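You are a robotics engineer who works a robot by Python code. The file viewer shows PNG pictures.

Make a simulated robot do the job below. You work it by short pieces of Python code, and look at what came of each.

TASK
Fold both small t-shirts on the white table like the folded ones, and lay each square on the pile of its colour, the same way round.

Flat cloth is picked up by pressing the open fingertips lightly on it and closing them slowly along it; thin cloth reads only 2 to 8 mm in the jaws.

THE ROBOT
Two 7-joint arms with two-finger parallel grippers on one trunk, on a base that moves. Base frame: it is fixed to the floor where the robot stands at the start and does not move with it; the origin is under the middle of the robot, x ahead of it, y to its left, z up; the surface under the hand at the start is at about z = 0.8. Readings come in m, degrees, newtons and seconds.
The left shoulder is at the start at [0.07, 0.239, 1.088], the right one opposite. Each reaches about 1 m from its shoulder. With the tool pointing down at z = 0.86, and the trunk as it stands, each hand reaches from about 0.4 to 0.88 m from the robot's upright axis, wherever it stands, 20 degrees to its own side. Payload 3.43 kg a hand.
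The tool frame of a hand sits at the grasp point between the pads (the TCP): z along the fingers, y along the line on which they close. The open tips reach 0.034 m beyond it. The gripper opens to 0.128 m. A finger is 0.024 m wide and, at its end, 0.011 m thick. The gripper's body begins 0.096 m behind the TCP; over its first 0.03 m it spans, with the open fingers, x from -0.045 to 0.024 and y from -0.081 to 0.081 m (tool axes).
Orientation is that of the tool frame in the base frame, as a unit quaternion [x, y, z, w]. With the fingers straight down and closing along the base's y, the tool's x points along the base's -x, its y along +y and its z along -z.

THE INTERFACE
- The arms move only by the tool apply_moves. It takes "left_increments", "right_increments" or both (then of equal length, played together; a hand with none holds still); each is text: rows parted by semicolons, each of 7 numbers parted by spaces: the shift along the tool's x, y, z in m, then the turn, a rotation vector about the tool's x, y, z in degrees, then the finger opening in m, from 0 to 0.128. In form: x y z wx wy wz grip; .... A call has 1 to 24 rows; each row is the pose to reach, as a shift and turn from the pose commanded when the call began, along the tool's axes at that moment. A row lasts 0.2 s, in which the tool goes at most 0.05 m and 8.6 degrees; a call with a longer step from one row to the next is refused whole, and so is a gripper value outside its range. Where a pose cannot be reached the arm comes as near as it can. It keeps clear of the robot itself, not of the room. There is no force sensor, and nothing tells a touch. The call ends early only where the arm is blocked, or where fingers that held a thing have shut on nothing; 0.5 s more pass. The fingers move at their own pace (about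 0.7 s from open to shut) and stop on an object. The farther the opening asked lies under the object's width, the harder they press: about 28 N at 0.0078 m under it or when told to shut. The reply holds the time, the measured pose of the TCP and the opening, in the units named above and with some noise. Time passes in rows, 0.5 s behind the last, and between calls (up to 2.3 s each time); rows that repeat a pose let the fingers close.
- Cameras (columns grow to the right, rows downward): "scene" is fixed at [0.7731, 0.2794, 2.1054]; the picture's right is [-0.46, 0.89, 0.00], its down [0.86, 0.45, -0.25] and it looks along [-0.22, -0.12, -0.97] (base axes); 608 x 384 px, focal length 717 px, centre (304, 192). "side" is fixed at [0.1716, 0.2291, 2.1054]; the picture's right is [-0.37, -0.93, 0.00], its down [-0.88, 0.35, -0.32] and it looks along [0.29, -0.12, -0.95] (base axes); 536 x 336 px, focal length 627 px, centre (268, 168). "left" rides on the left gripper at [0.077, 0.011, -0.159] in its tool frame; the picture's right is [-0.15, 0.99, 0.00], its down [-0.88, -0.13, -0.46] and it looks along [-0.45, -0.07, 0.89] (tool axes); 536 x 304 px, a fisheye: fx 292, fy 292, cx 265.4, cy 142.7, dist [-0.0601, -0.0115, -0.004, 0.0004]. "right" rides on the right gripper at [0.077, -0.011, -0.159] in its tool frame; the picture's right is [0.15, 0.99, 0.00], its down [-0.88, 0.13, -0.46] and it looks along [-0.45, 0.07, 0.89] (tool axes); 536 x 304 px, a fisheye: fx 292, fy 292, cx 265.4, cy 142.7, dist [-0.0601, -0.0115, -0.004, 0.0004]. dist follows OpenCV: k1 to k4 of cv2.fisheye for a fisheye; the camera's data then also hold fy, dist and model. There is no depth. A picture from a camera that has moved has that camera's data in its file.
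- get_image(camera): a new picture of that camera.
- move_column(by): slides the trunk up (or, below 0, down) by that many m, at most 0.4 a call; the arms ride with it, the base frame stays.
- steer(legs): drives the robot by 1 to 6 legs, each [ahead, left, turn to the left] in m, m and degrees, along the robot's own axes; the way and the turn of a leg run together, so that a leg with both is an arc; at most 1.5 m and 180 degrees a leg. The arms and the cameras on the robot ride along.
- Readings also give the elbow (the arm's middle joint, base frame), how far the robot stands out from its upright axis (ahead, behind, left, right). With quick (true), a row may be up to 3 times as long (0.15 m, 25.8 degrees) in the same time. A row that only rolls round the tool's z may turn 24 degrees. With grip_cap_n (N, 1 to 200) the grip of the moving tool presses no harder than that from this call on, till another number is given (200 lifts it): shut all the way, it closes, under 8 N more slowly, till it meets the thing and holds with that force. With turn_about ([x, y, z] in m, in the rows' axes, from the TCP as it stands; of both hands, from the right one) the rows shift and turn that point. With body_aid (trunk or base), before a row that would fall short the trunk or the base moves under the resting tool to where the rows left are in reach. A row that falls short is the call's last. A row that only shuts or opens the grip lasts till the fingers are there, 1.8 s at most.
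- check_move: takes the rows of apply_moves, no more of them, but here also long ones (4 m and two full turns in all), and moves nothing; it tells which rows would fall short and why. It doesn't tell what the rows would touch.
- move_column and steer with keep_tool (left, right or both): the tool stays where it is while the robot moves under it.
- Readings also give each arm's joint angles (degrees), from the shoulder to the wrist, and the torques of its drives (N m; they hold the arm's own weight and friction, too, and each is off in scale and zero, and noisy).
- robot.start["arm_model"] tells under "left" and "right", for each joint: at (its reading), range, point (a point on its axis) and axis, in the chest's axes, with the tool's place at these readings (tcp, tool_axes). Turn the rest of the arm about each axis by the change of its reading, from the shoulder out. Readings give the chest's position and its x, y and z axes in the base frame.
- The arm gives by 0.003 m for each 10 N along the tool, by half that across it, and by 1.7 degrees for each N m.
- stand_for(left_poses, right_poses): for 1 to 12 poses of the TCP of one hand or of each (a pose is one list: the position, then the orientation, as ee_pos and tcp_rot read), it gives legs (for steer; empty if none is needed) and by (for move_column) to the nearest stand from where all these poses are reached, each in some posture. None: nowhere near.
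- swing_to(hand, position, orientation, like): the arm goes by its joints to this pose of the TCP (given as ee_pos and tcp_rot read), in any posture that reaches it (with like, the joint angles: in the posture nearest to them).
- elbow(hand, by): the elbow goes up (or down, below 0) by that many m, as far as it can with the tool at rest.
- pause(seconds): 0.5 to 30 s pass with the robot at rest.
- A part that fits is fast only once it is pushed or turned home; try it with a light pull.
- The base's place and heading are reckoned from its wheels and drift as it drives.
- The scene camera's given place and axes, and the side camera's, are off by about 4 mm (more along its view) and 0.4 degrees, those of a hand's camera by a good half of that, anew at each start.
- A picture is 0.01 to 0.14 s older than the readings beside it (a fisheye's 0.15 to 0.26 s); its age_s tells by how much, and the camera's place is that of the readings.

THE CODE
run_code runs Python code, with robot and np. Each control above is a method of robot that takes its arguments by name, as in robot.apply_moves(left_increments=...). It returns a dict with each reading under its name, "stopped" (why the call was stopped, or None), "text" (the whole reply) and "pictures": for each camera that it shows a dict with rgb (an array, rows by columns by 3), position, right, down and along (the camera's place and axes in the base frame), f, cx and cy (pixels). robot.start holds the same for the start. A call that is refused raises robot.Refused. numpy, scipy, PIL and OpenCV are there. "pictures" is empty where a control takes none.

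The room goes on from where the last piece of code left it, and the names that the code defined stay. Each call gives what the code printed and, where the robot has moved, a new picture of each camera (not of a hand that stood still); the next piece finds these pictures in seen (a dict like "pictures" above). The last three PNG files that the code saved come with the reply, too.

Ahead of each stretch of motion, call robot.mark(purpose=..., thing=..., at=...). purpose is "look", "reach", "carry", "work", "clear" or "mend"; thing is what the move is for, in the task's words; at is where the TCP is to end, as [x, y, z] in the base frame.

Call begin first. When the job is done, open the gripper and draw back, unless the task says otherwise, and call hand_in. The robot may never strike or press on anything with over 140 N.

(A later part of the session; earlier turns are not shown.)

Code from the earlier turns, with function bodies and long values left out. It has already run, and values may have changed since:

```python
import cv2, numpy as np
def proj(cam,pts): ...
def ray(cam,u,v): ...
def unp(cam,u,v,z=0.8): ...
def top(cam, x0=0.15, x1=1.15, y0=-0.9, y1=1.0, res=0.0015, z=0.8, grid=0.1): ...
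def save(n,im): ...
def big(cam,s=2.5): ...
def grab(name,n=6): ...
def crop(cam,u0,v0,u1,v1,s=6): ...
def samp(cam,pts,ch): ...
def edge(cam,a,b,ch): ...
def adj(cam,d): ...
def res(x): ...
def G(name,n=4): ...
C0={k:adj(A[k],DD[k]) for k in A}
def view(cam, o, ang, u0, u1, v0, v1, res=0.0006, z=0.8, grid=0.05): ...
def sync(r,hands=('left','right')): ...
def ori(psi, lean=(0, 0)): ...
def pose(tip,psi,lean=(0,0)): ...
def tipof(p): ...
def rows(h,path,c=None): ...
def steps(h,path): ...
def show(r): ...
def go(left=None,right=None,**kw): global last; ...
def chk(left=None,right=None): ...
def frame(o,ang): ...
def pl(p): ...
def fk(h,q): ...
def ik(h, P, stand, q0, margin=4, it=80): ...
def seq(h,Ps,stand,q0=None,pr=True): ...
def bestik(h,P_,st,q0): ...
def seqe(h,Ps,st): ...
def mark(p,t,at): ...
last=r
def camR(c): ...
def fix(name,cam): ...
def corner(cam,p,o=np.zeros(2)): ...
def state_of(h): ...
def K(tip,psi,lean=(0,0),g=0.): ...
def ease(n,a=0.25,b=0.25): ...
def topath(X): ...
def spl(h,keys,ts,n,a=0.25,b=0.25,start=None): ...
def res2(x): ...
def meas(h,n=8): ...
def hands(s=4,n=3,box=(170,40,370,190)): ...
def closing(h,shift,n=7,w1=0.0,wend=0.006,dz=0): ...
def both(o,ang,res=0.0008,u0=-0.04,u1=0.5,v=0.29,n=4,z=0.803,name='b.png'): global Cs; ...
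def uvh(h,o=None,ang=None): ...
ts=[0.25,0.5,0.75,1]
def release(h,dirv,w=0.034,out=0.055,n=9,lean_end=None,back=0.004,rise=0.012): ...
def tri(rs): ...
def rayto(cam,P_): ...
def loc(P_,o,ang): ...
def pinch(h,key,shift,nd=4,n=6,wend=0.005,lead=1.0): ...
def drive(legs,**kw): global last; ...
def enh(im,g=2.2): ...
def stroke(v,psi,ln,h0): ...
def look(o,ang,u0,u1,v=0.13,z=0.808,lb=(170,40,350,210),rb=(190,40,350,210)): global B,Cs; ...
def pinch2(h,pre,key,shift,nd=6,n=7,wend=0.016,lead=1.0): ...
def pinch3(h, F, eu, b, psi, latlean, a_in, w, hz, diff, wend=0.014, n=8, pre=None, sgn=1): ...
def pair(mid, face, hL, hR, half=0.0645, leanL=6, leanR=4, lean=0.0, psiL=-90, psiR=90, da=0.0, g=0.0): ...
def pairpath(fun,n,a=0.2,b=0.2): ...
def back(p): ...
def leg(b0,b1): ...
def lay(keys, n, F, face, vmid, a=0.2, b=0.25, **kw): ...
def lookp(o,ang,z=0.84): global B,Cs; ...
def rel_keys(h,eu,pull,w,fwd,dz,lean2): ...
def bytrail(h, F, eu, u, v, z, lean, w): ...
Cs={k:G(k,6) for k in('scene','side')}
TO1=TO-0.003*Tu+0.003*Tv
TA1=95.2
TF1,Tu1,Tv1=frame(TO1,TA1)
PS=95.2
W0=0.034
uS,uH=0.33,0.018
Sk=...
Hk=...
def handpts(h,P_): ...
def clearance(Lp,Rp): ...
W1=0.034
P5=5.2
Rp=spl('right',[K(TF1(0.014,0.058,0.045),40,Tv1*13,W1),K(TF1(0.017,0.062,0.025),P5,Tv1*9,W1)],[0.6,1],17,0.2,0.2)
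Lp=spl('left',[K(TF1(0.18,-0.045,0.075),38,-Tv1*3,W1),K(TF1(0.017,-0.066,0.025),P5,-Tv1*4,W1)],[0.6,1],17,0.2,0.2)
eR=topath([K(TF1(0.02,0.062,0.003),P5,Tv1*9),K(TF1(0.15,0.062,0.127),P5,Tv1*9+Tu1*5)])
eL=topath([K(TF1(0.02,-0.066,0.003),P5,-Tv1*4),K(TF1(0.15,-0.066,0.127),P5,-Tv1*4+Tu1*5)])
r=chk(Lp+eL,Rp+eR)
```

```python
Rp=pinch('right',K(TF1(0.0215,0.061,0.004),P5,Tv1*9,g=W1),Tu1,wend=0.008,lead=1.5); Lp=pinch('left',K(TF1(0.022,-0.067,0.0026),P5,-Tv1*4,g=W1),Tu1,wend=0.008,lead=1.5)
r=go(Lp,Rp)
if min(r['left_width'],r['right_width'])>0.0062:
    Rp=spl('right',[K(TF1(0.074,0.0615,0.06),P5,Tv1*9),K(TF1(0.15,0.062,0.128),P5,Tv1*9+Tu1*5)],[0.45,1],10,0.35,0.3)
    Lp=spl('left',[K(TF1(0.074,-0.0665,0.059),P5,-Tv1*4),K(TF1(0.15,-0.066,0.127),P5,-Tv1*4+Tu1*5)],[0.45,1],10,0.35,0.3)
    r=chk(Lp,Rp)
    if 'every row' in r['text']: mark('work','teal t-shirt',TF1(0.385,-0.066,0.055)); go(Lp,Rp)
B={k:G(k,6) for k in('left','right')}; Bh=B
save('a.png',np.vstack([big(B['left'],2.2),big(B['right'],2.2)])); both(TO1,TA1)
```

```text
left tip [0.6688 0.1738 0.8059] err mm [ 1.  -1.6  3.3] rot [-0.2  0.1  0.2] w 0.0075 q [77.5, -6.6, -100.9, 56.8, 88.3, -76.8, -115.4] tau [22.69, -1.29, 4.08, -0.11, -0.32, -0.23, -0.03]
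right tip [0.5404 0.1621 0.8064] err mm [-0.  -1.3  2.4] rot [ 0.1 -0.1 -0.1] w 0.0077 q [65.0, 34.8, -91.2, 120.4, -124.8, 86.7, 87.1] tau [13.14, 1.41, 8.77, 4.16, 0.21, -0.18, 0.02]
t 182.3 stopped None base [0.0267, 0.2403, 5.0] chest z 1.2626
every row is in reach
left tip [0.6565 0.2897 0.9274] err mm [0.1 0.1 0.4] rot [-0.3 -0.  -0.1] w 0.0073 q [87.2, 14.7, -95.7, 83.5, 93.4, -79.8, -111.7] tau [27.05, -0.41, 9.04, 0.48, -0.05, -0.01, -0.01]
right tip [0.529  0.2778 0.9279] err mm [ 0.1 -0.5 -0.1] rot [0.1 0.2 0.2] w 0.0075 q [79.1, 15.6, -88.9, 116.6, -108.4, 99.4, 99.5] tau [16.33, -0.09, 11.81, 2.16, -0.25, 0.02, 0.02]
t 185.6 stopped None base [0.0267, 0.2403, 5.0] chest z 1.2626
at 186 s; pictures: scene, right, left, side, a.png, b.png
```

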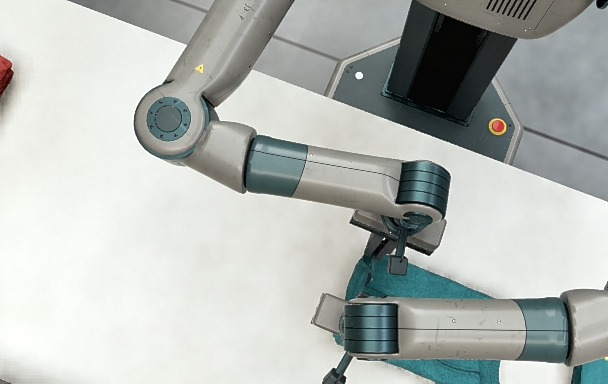

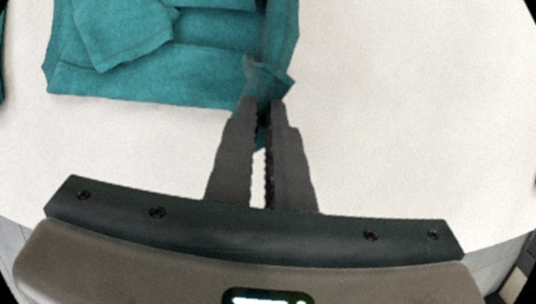

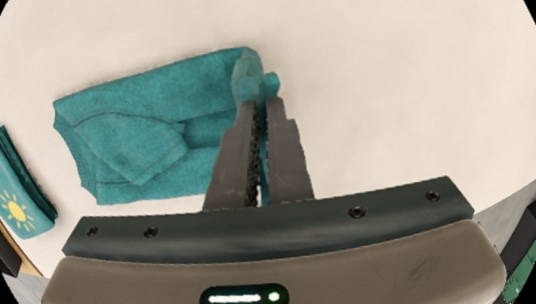

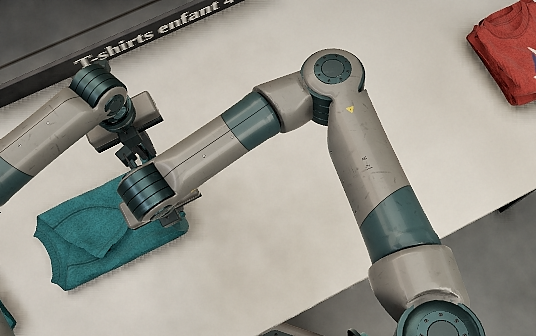

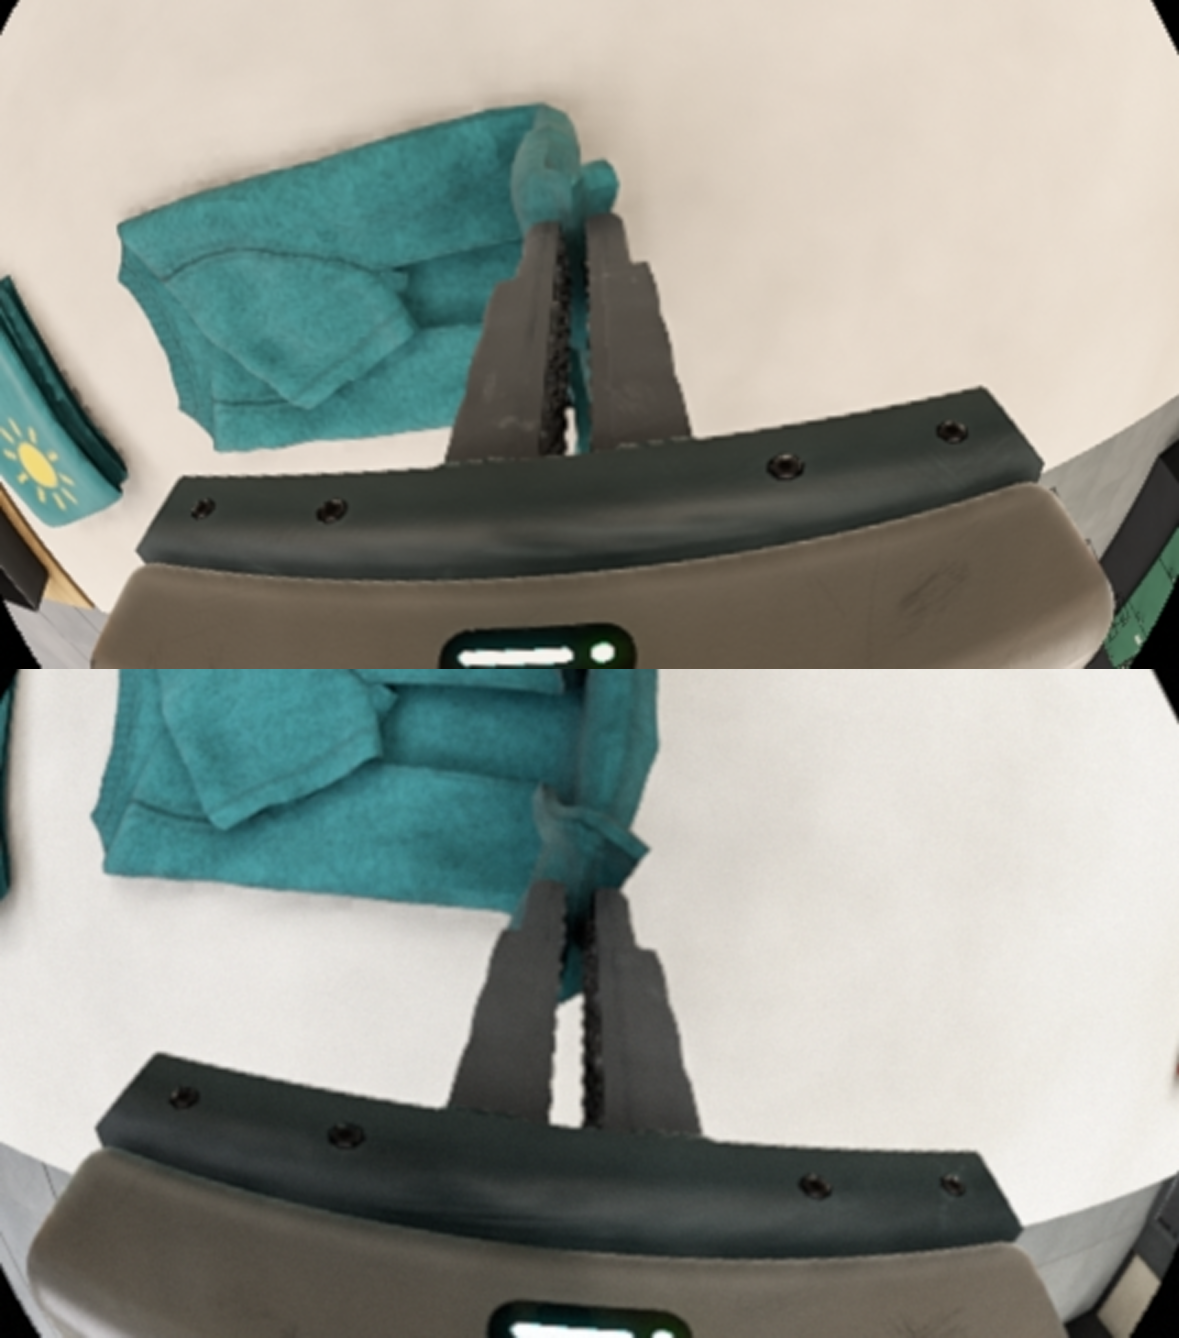

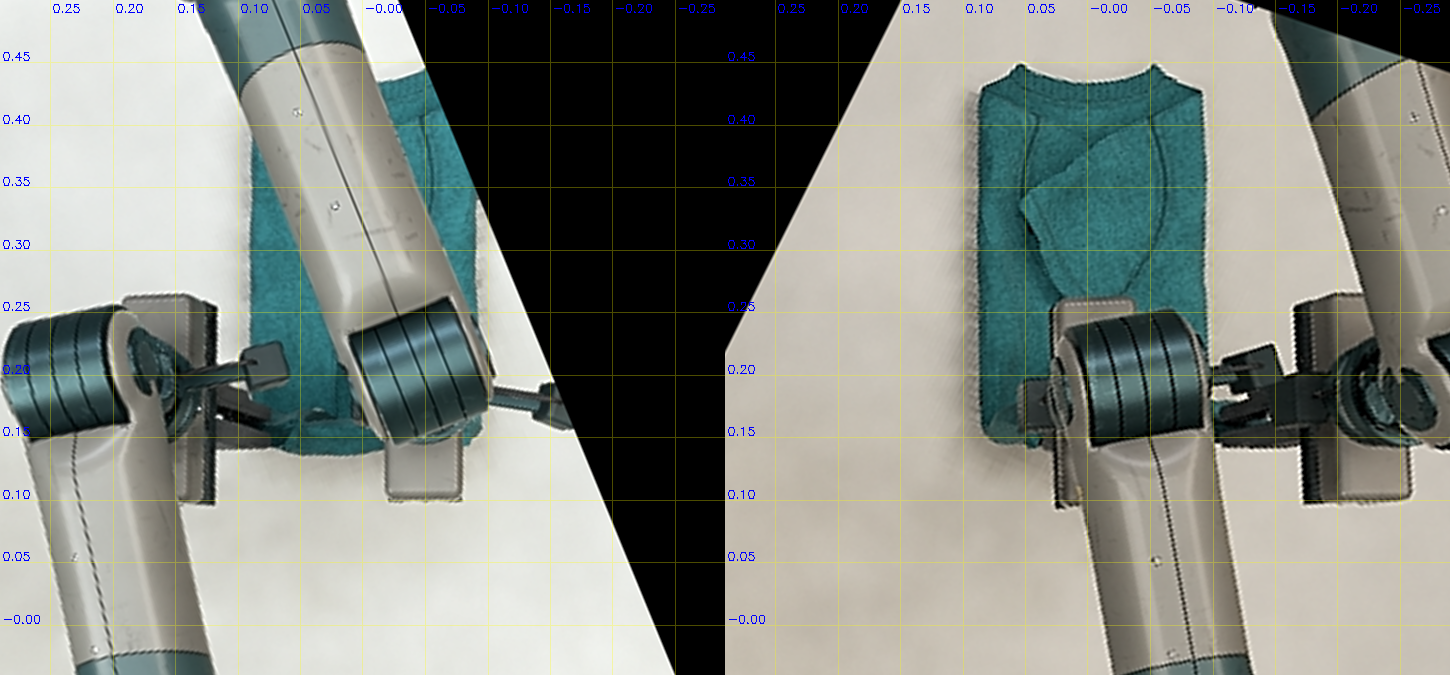

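```python
print(last['left_elbow'],last['right_elbow'])
save('a.png',np.vstack([np.hstack([top(c,0.0,1.2,0.6,1.6,0.002,z=z) for c in(C0['left'],Bh['left'],C0['right'])]) for z in(0.8,0.65)]))
save('b.png',np.hstack([crop(C0['left'],446,0,536,304,4),crop(Bh['left'],0,0,90,304,4),crop(C0['right'],446,0,536,304,4)]))
```

```text
[0.491, 0.602, 1.239] [0.5401, -0.037, 1.184]
at 186 s; pictures: a.png, b.png
```

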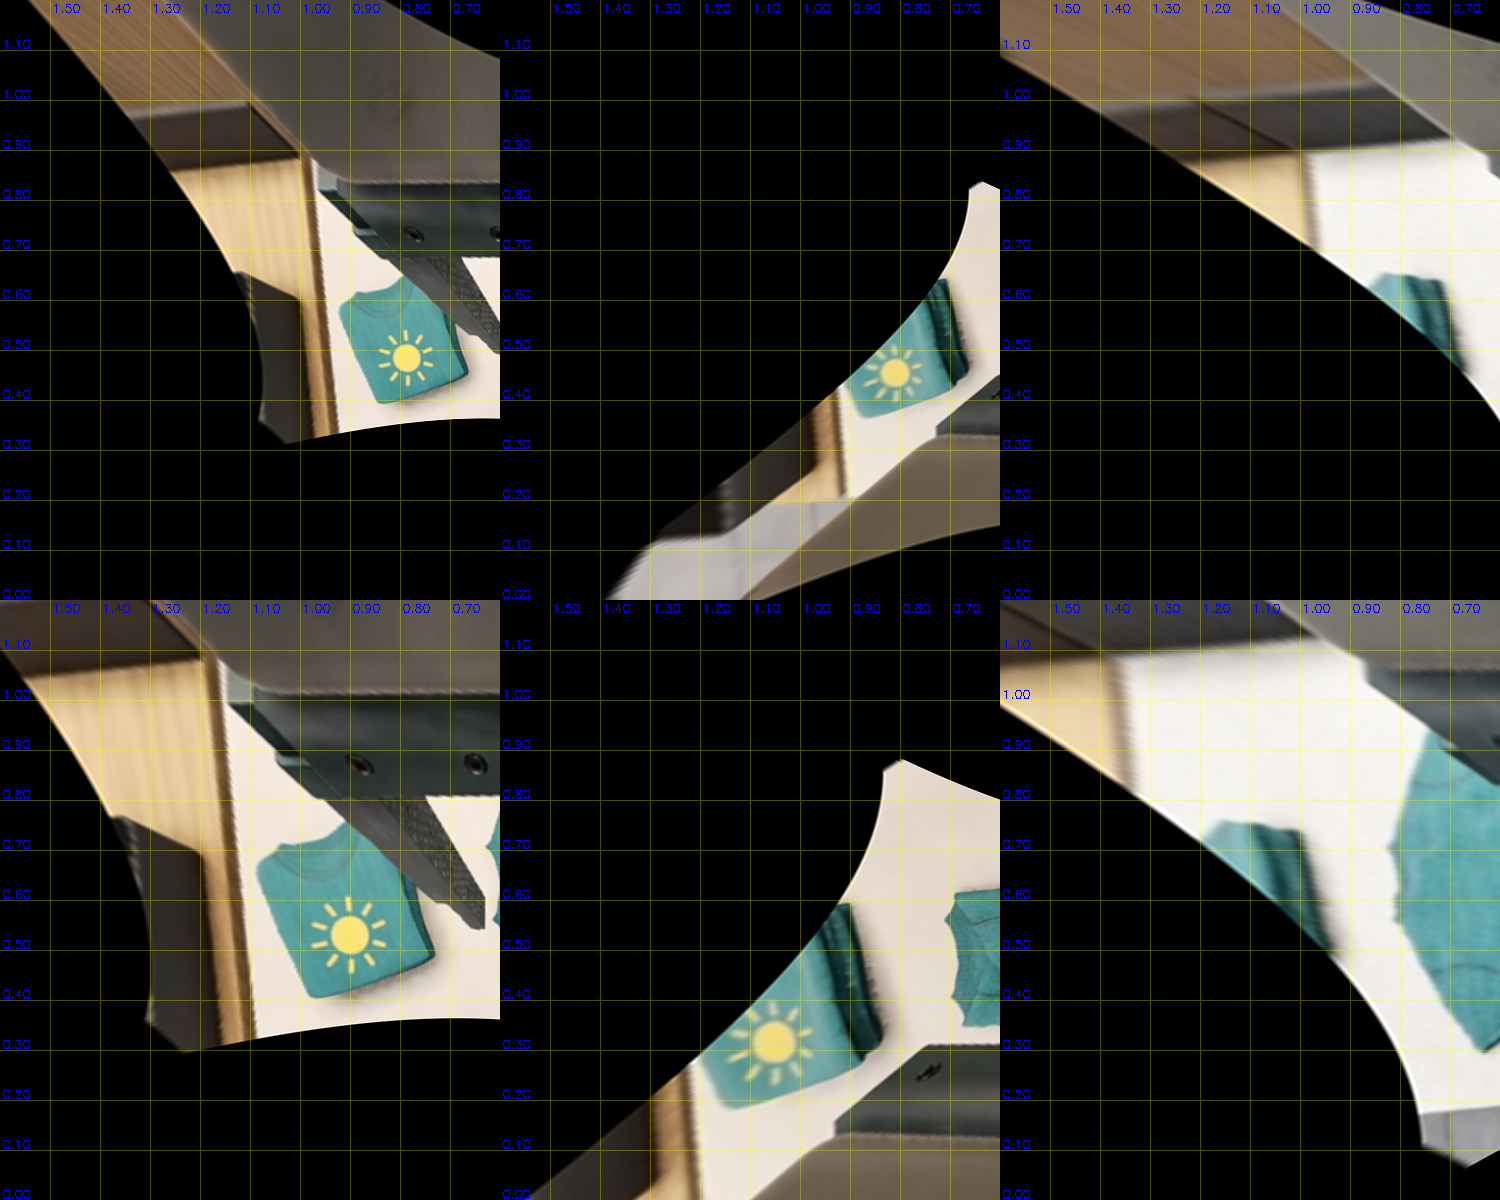

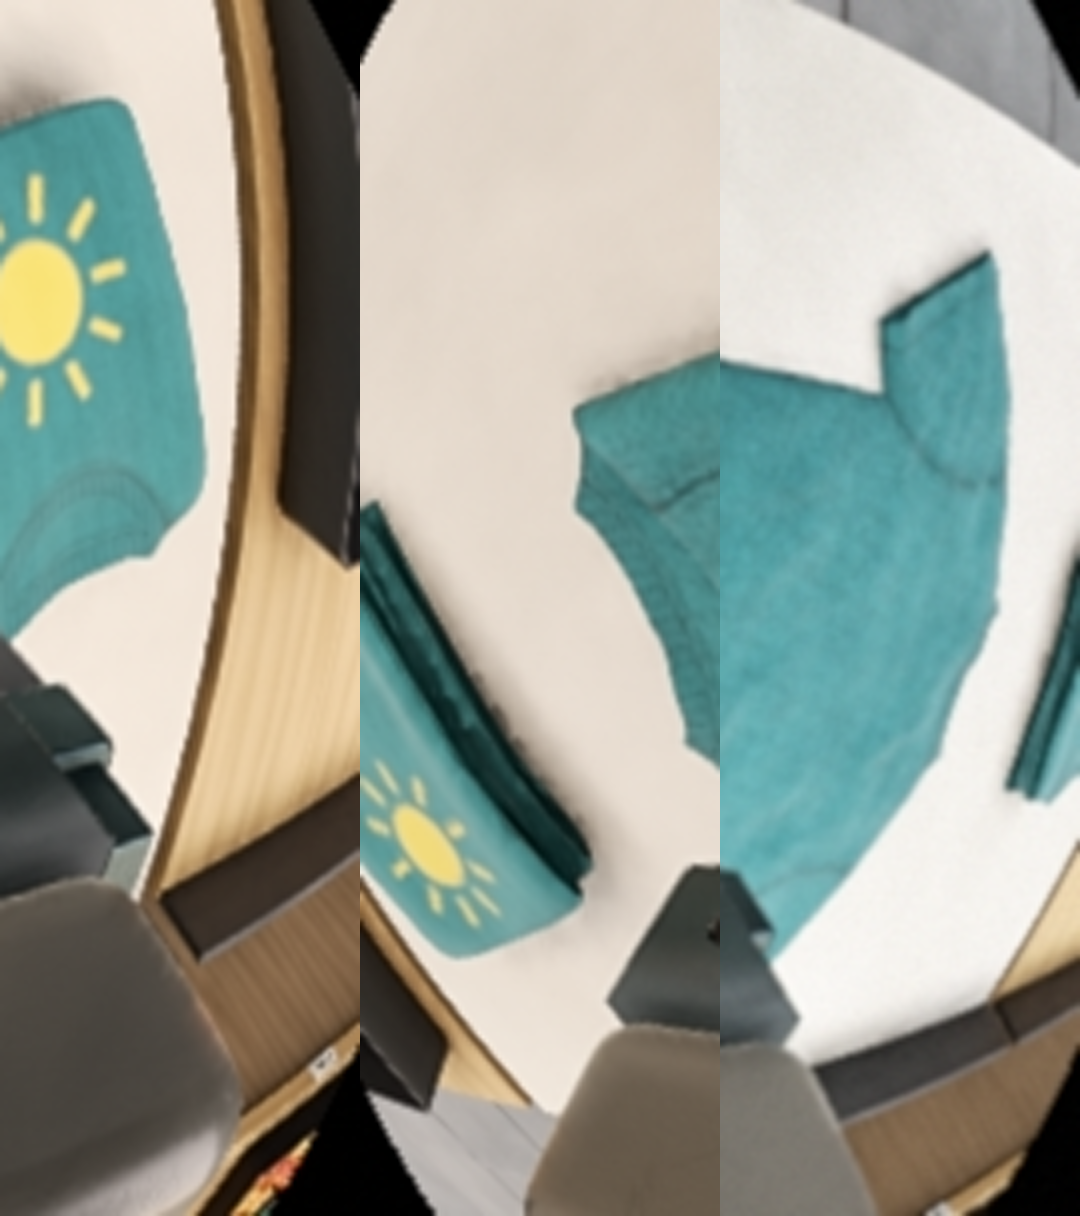

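```python
r=drive([[0,0.14,0]]); print(uvh('left',TO1,TA1),uvh('right',TO1,TA1))
B={k:G(k,6) for k in('left','right')}; Bh2=B
save('a.png',np.vstack([big(B['left'],2.2),big(B['right'],2.2)])); both(TO1,TA1)
save('c.png',np.hstack([view(B[k],TO1,TA1,0.15,0.5,-0.12,0.12,0.0004,z=0.805,grid=0.02) for k in B]))
```

```text
left tip [0.6435 0.428  0.9273] err mm [0. 0. 0.] rot [0. 0. 0.] w 0.0073 q [87.2, 14.7, -95.7, 83.5, 93.4, -79.7, -111.7] tau [26.82, -0.31, 8.77, -0.31, 0.05, 0.07, -0.13]
right tip [0.5159 0.4163 0.9278] err mm [0. 0. 0.] rot [0. 0. 0.] w 0.0075 q [79.1, 15.6, -88.9, 116.6, -108.4, 99.4, 99.5] tau [17.02, -0.38, 11.66, 2.0, -0.15, 0.11, 0.04]
t 190.6 stopped None base [0.011, 0.3817, 5.1] chest z 1.2626
[ 0.28877871 -0.06559687  0.12732647] [0.2886581  0.0625443  0.12782782]
at 192 s; pictures: scene, right, left, side, a.png, b.png, c.png
```

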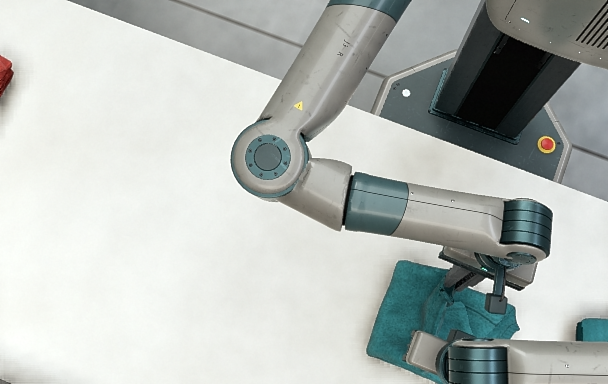

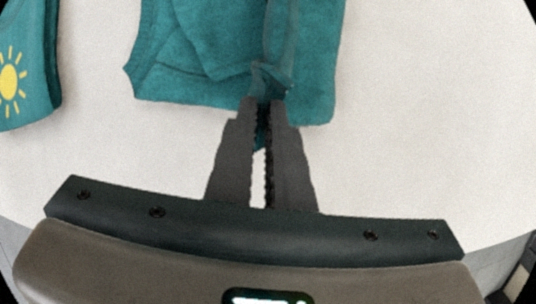

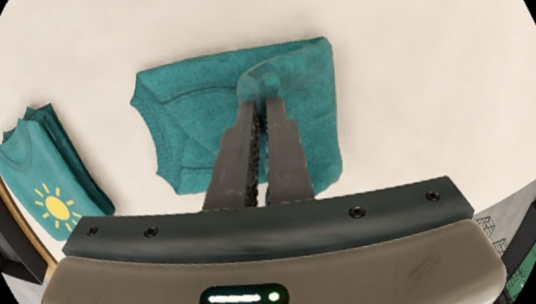

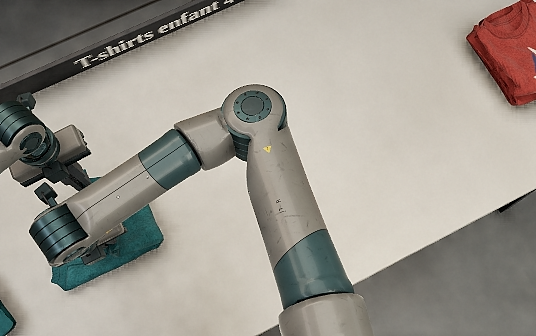

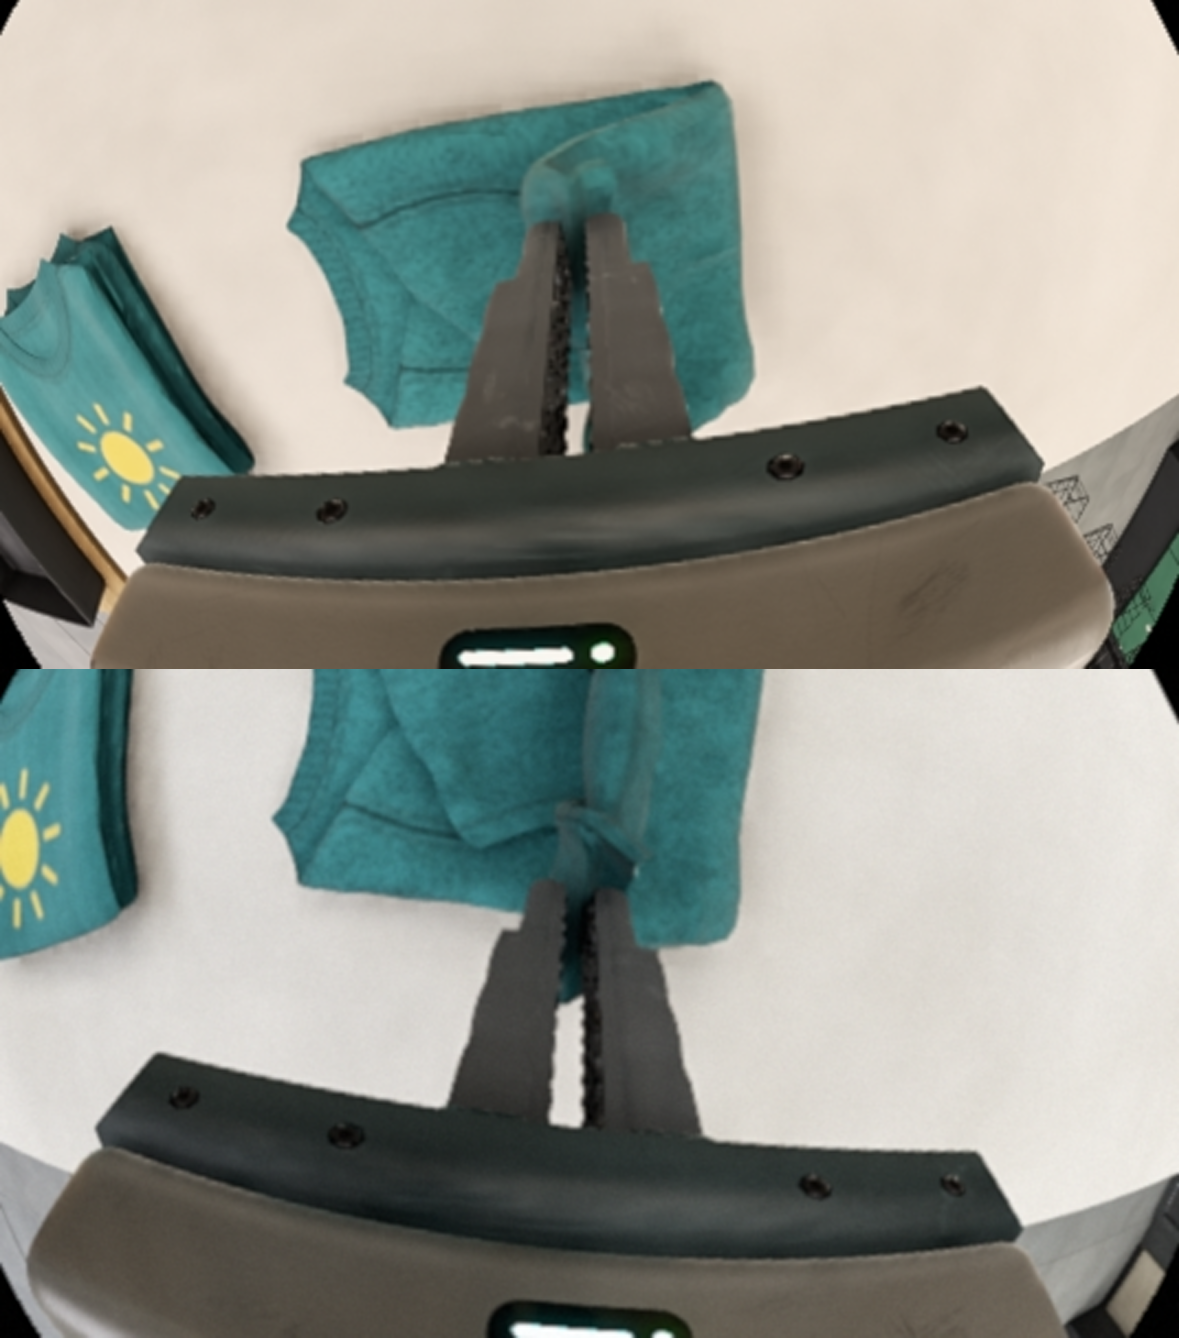

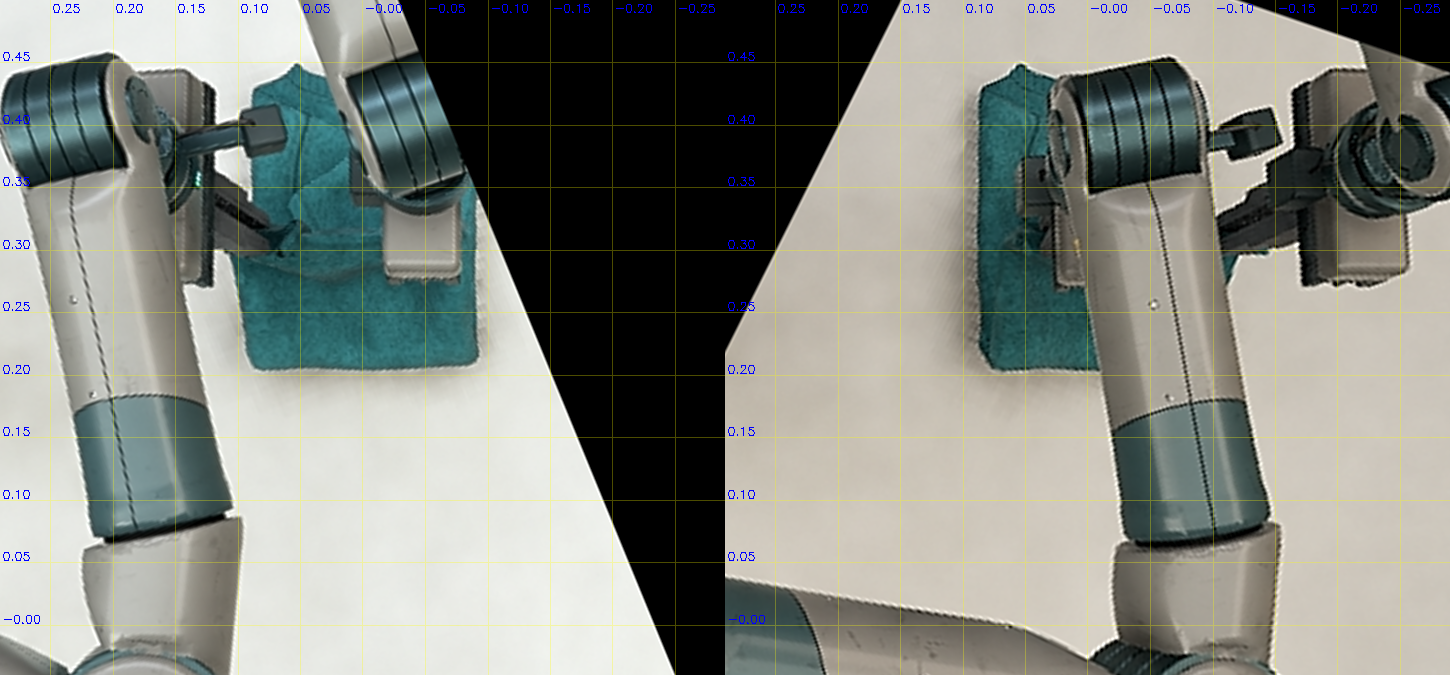

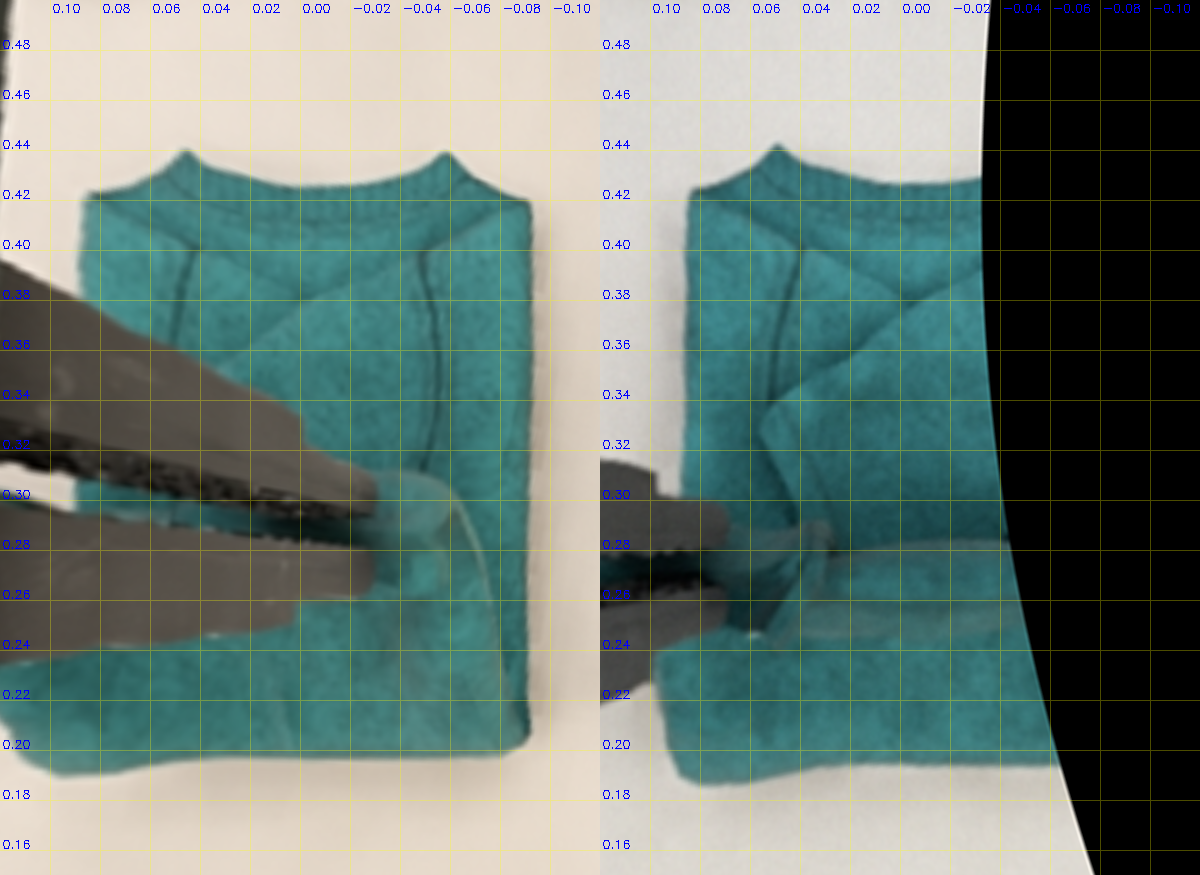

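```python
import inspect
print(uvh('left',TO1,TA1),uvh('right',TO1,TA1),state_of('left'),state_of('right'))
look(TO1,TA1,0.12,0.48)
save('a.png',np.hstack([big(B['left']['rgb'],1.6) if False else cv2.resize(B[k]['rgb'],None,fx=1.7,fy=1.7,interpolation=cv2.INTER_CUBIC) for k in B]))
print(last['text'])
```

```text
[ 0.28877871 -0.06559687  0.12732647] [0.2886581  0.0625443  0.12782782] [0.64347267 0.42804761 0.92732647 5.05392078 3.42400107 5.66192229
 0.        ] [ 0.51586981  0.41631373  0.92782782  5.40884716 -9.26554882  4.04220193
  0.        ]
time_s: 190.6
left_ee_pos: [0.6455, 0.4314, 0.9611]
left_tcp_rot: [0.997, 0.044, -0.032, 0.048]
left_width: 0.0073
left_joint angles: [87.2, 14.7, -95.7, 83.5, 93.4, -79.7, -111.7]
left_joint torques: [26.82, -0.31, 8.77, -0.31, 0.05, 0.07, -0.13]
left_elbow: [0.479, 0.739, 1.239]
right_ee_pos: [0.5104, 0.4187, 0.9613]
right_tcp_rot: [0.995, 0.047, 0.079, 0.039]
right_width: 0.0075
right_joint angles: [79.1, 15.6, -88.9, 116.6, -108.4, 99.4, 99.5]
right_joint torques: [17.02, -0.38, 11.66, 2.0, -0.15, 0.11, 0.04]
right_elbow: [0.527, 0.101, 1.184]
trunk travel left (down, up): [-0.743, 0.197]
robot x, y, heading: [0.011, 0.3817, 5.1]
stands out: [0.74, 0.3, 0.39, 0.38]
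chest position: [0.0223, 0.382, 1.2626]
chest axes: [[0.9961, 0.0884, -0.0048], [-0.0884, 0.9961, -0.0011], [0.0046, 0.0015, 1.0]]
at 194 s; pictures: b.png, c.png, a.png
```

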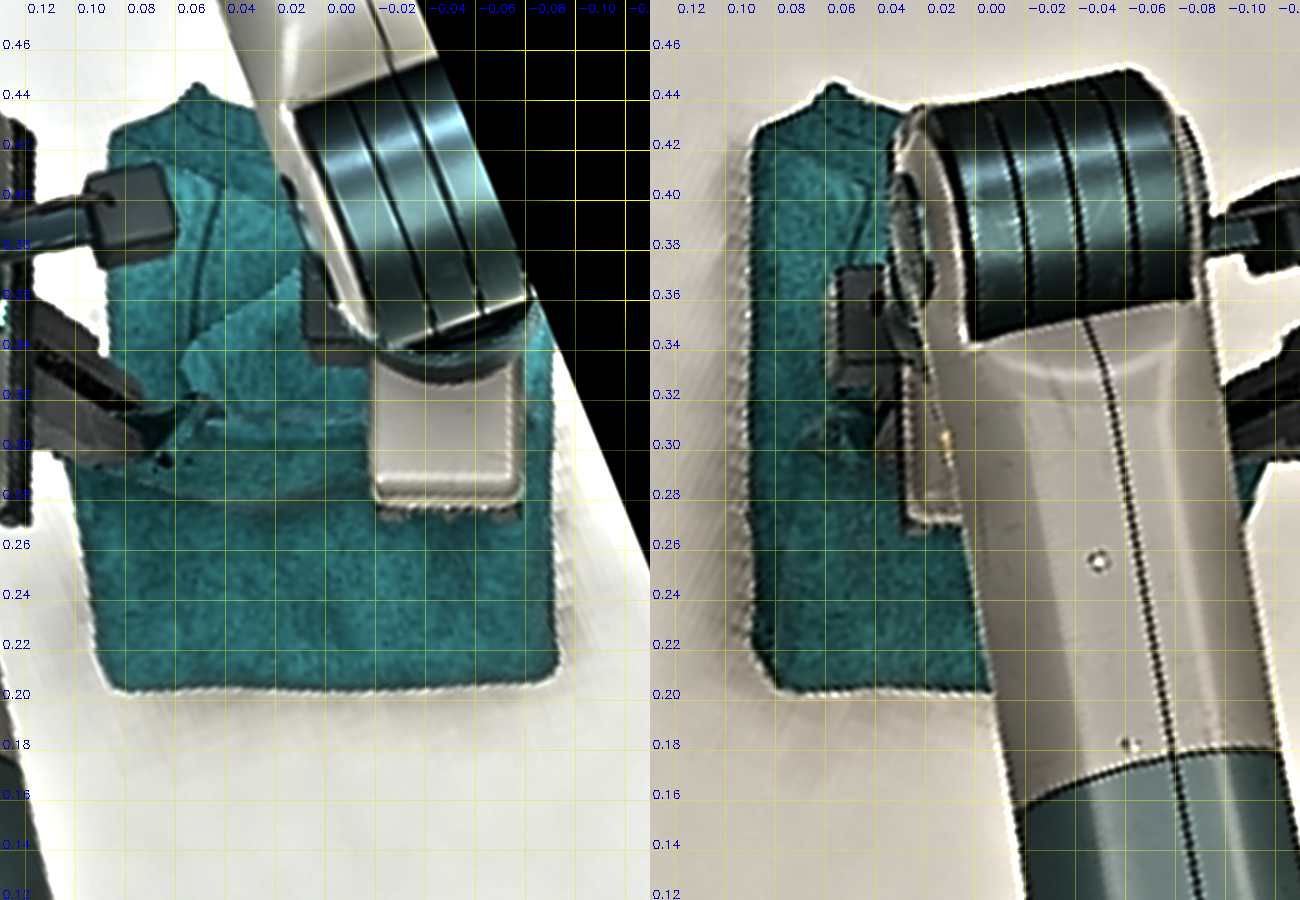

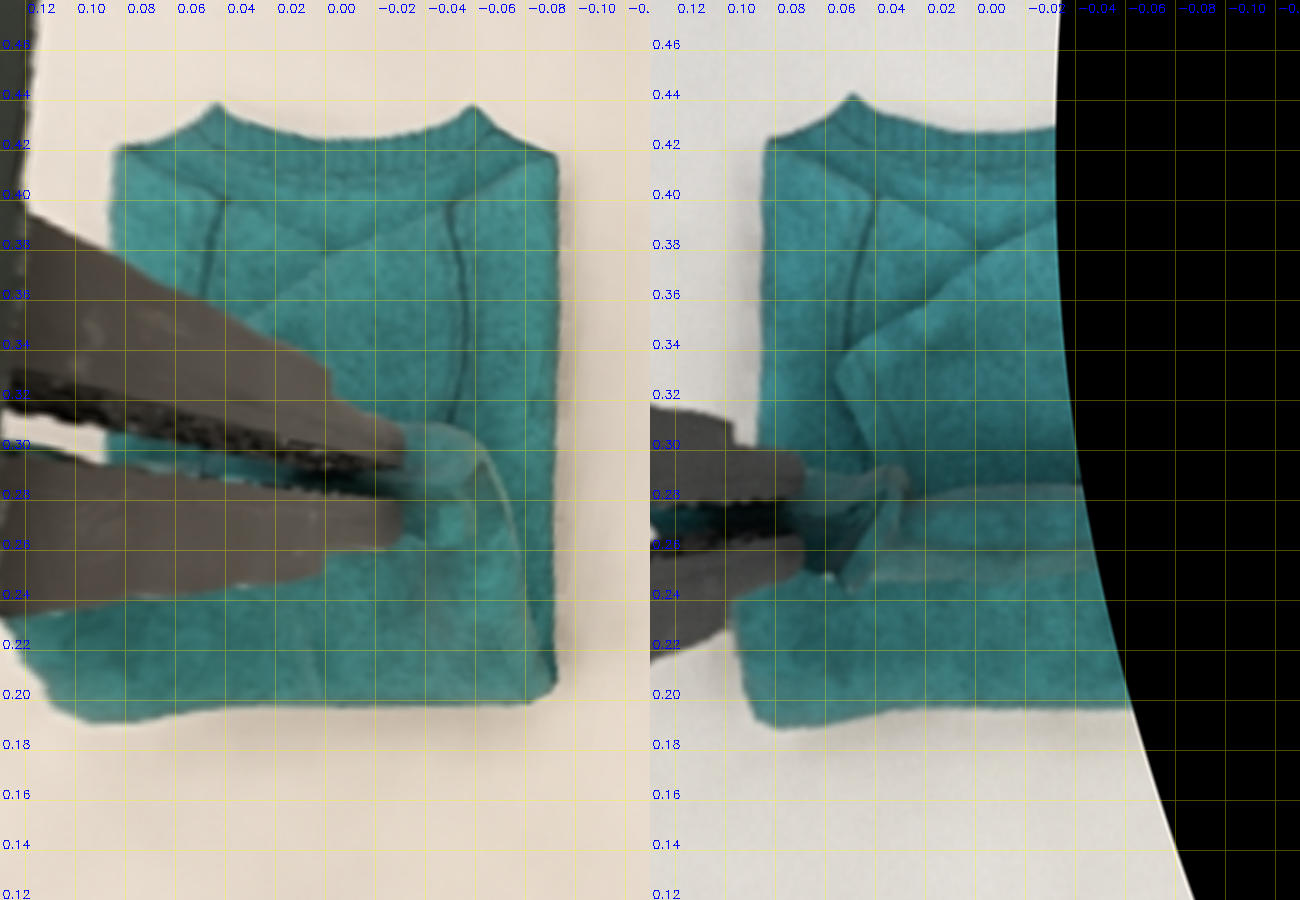

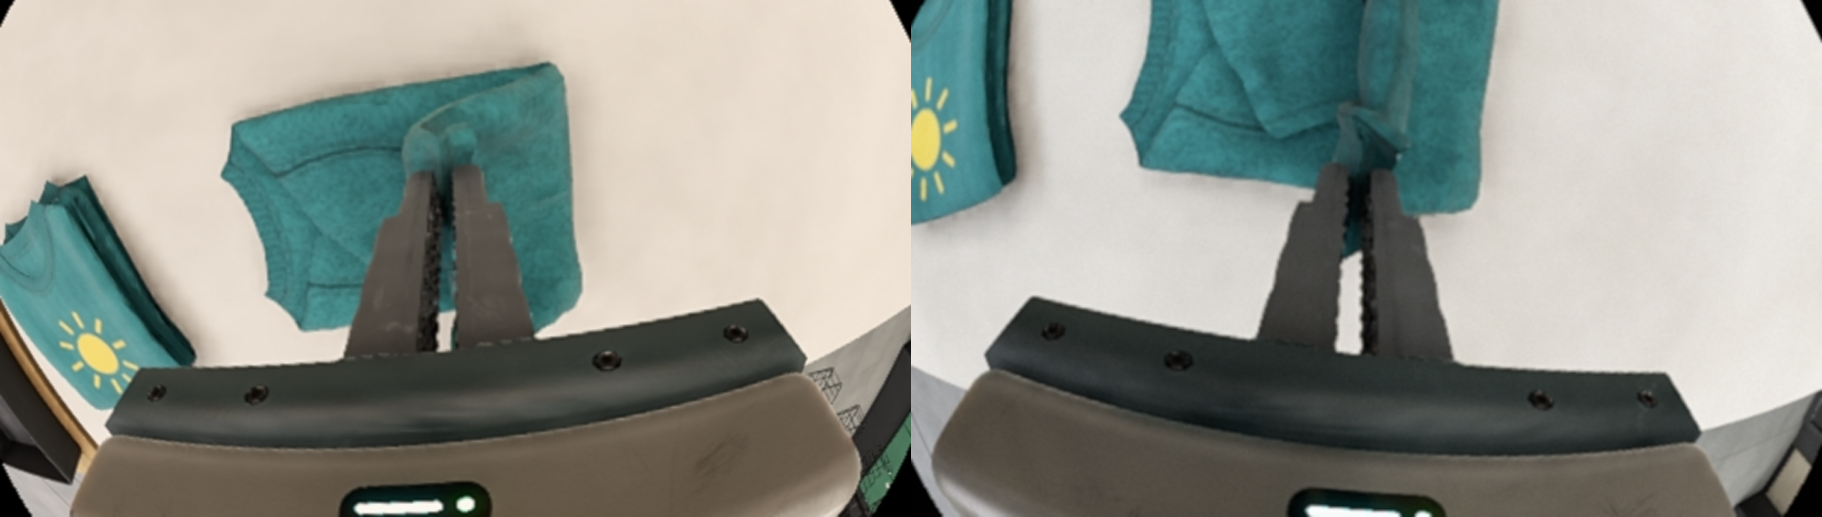

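```python
def hem(h,v,ll):
    return spl(h,[K(TF1(0.343,v,0.078),P5,ll+Tu1*16,0),K(TF1(0.377,v,0.027),P5,ll+Tu1*27,0)],[0.55,1],10,0.2,0.35)
Lp=hem('left',-0.0675,-Tv1*4); Rp=hem('right',0.0605,Tv1*9)
print(steps('left',Lp),steps('right',Rp),clearance(Lp,Rp)); r=chk(Lp,Rp)
if 'every row' in r['text']:
    mark('work','teal t-shirt: fold the hem up to the shoulders',Lp[-1][0][0]); go(Lp,Rp)
    look(TO1,TA1,0.16,0.48)
```

```text
(np.float64(0.01835988906955121), np.float64(2.9783929120082133)) (np.float64(0.018371428387318985), np.float64(2.98608745380914)) [0.028 0.028 0.028 0.028 0.028 0.028 0.027 0.027 0.027 0.027]
every row is in reach
left tip [0.6377 0.5153 0.8275] err mm [ 0.4 -0.8  0.5] rot [ 0.1 -0.  -0.2] w 0.0068 q [70.8, 33.5, -88.9, 86.3, 95.6, -61.0, -133.3] tau [24.19, 2.7, 8.85, 1.94, 0.24, 0.46, -0.01]
right tip [0.5107 0.5036 0.8273] err mm [ 0.9 -0.8  0.3] rot [-0.1  0.1 -0.1] w 0.0071 q [77.9, -11.6, -107.7, 83.2, -105.5, 101.8, 98.3] tau [16.33, -2.76, 10.88, 1.59, -0.25, 0.23, 0.07]
t 199.1 stopped None base [0.011, 0.3816, 5.0] chest z 1.2628
at 200 s; pictures: scene, right, left, side, a.png, b.png, c.png
```

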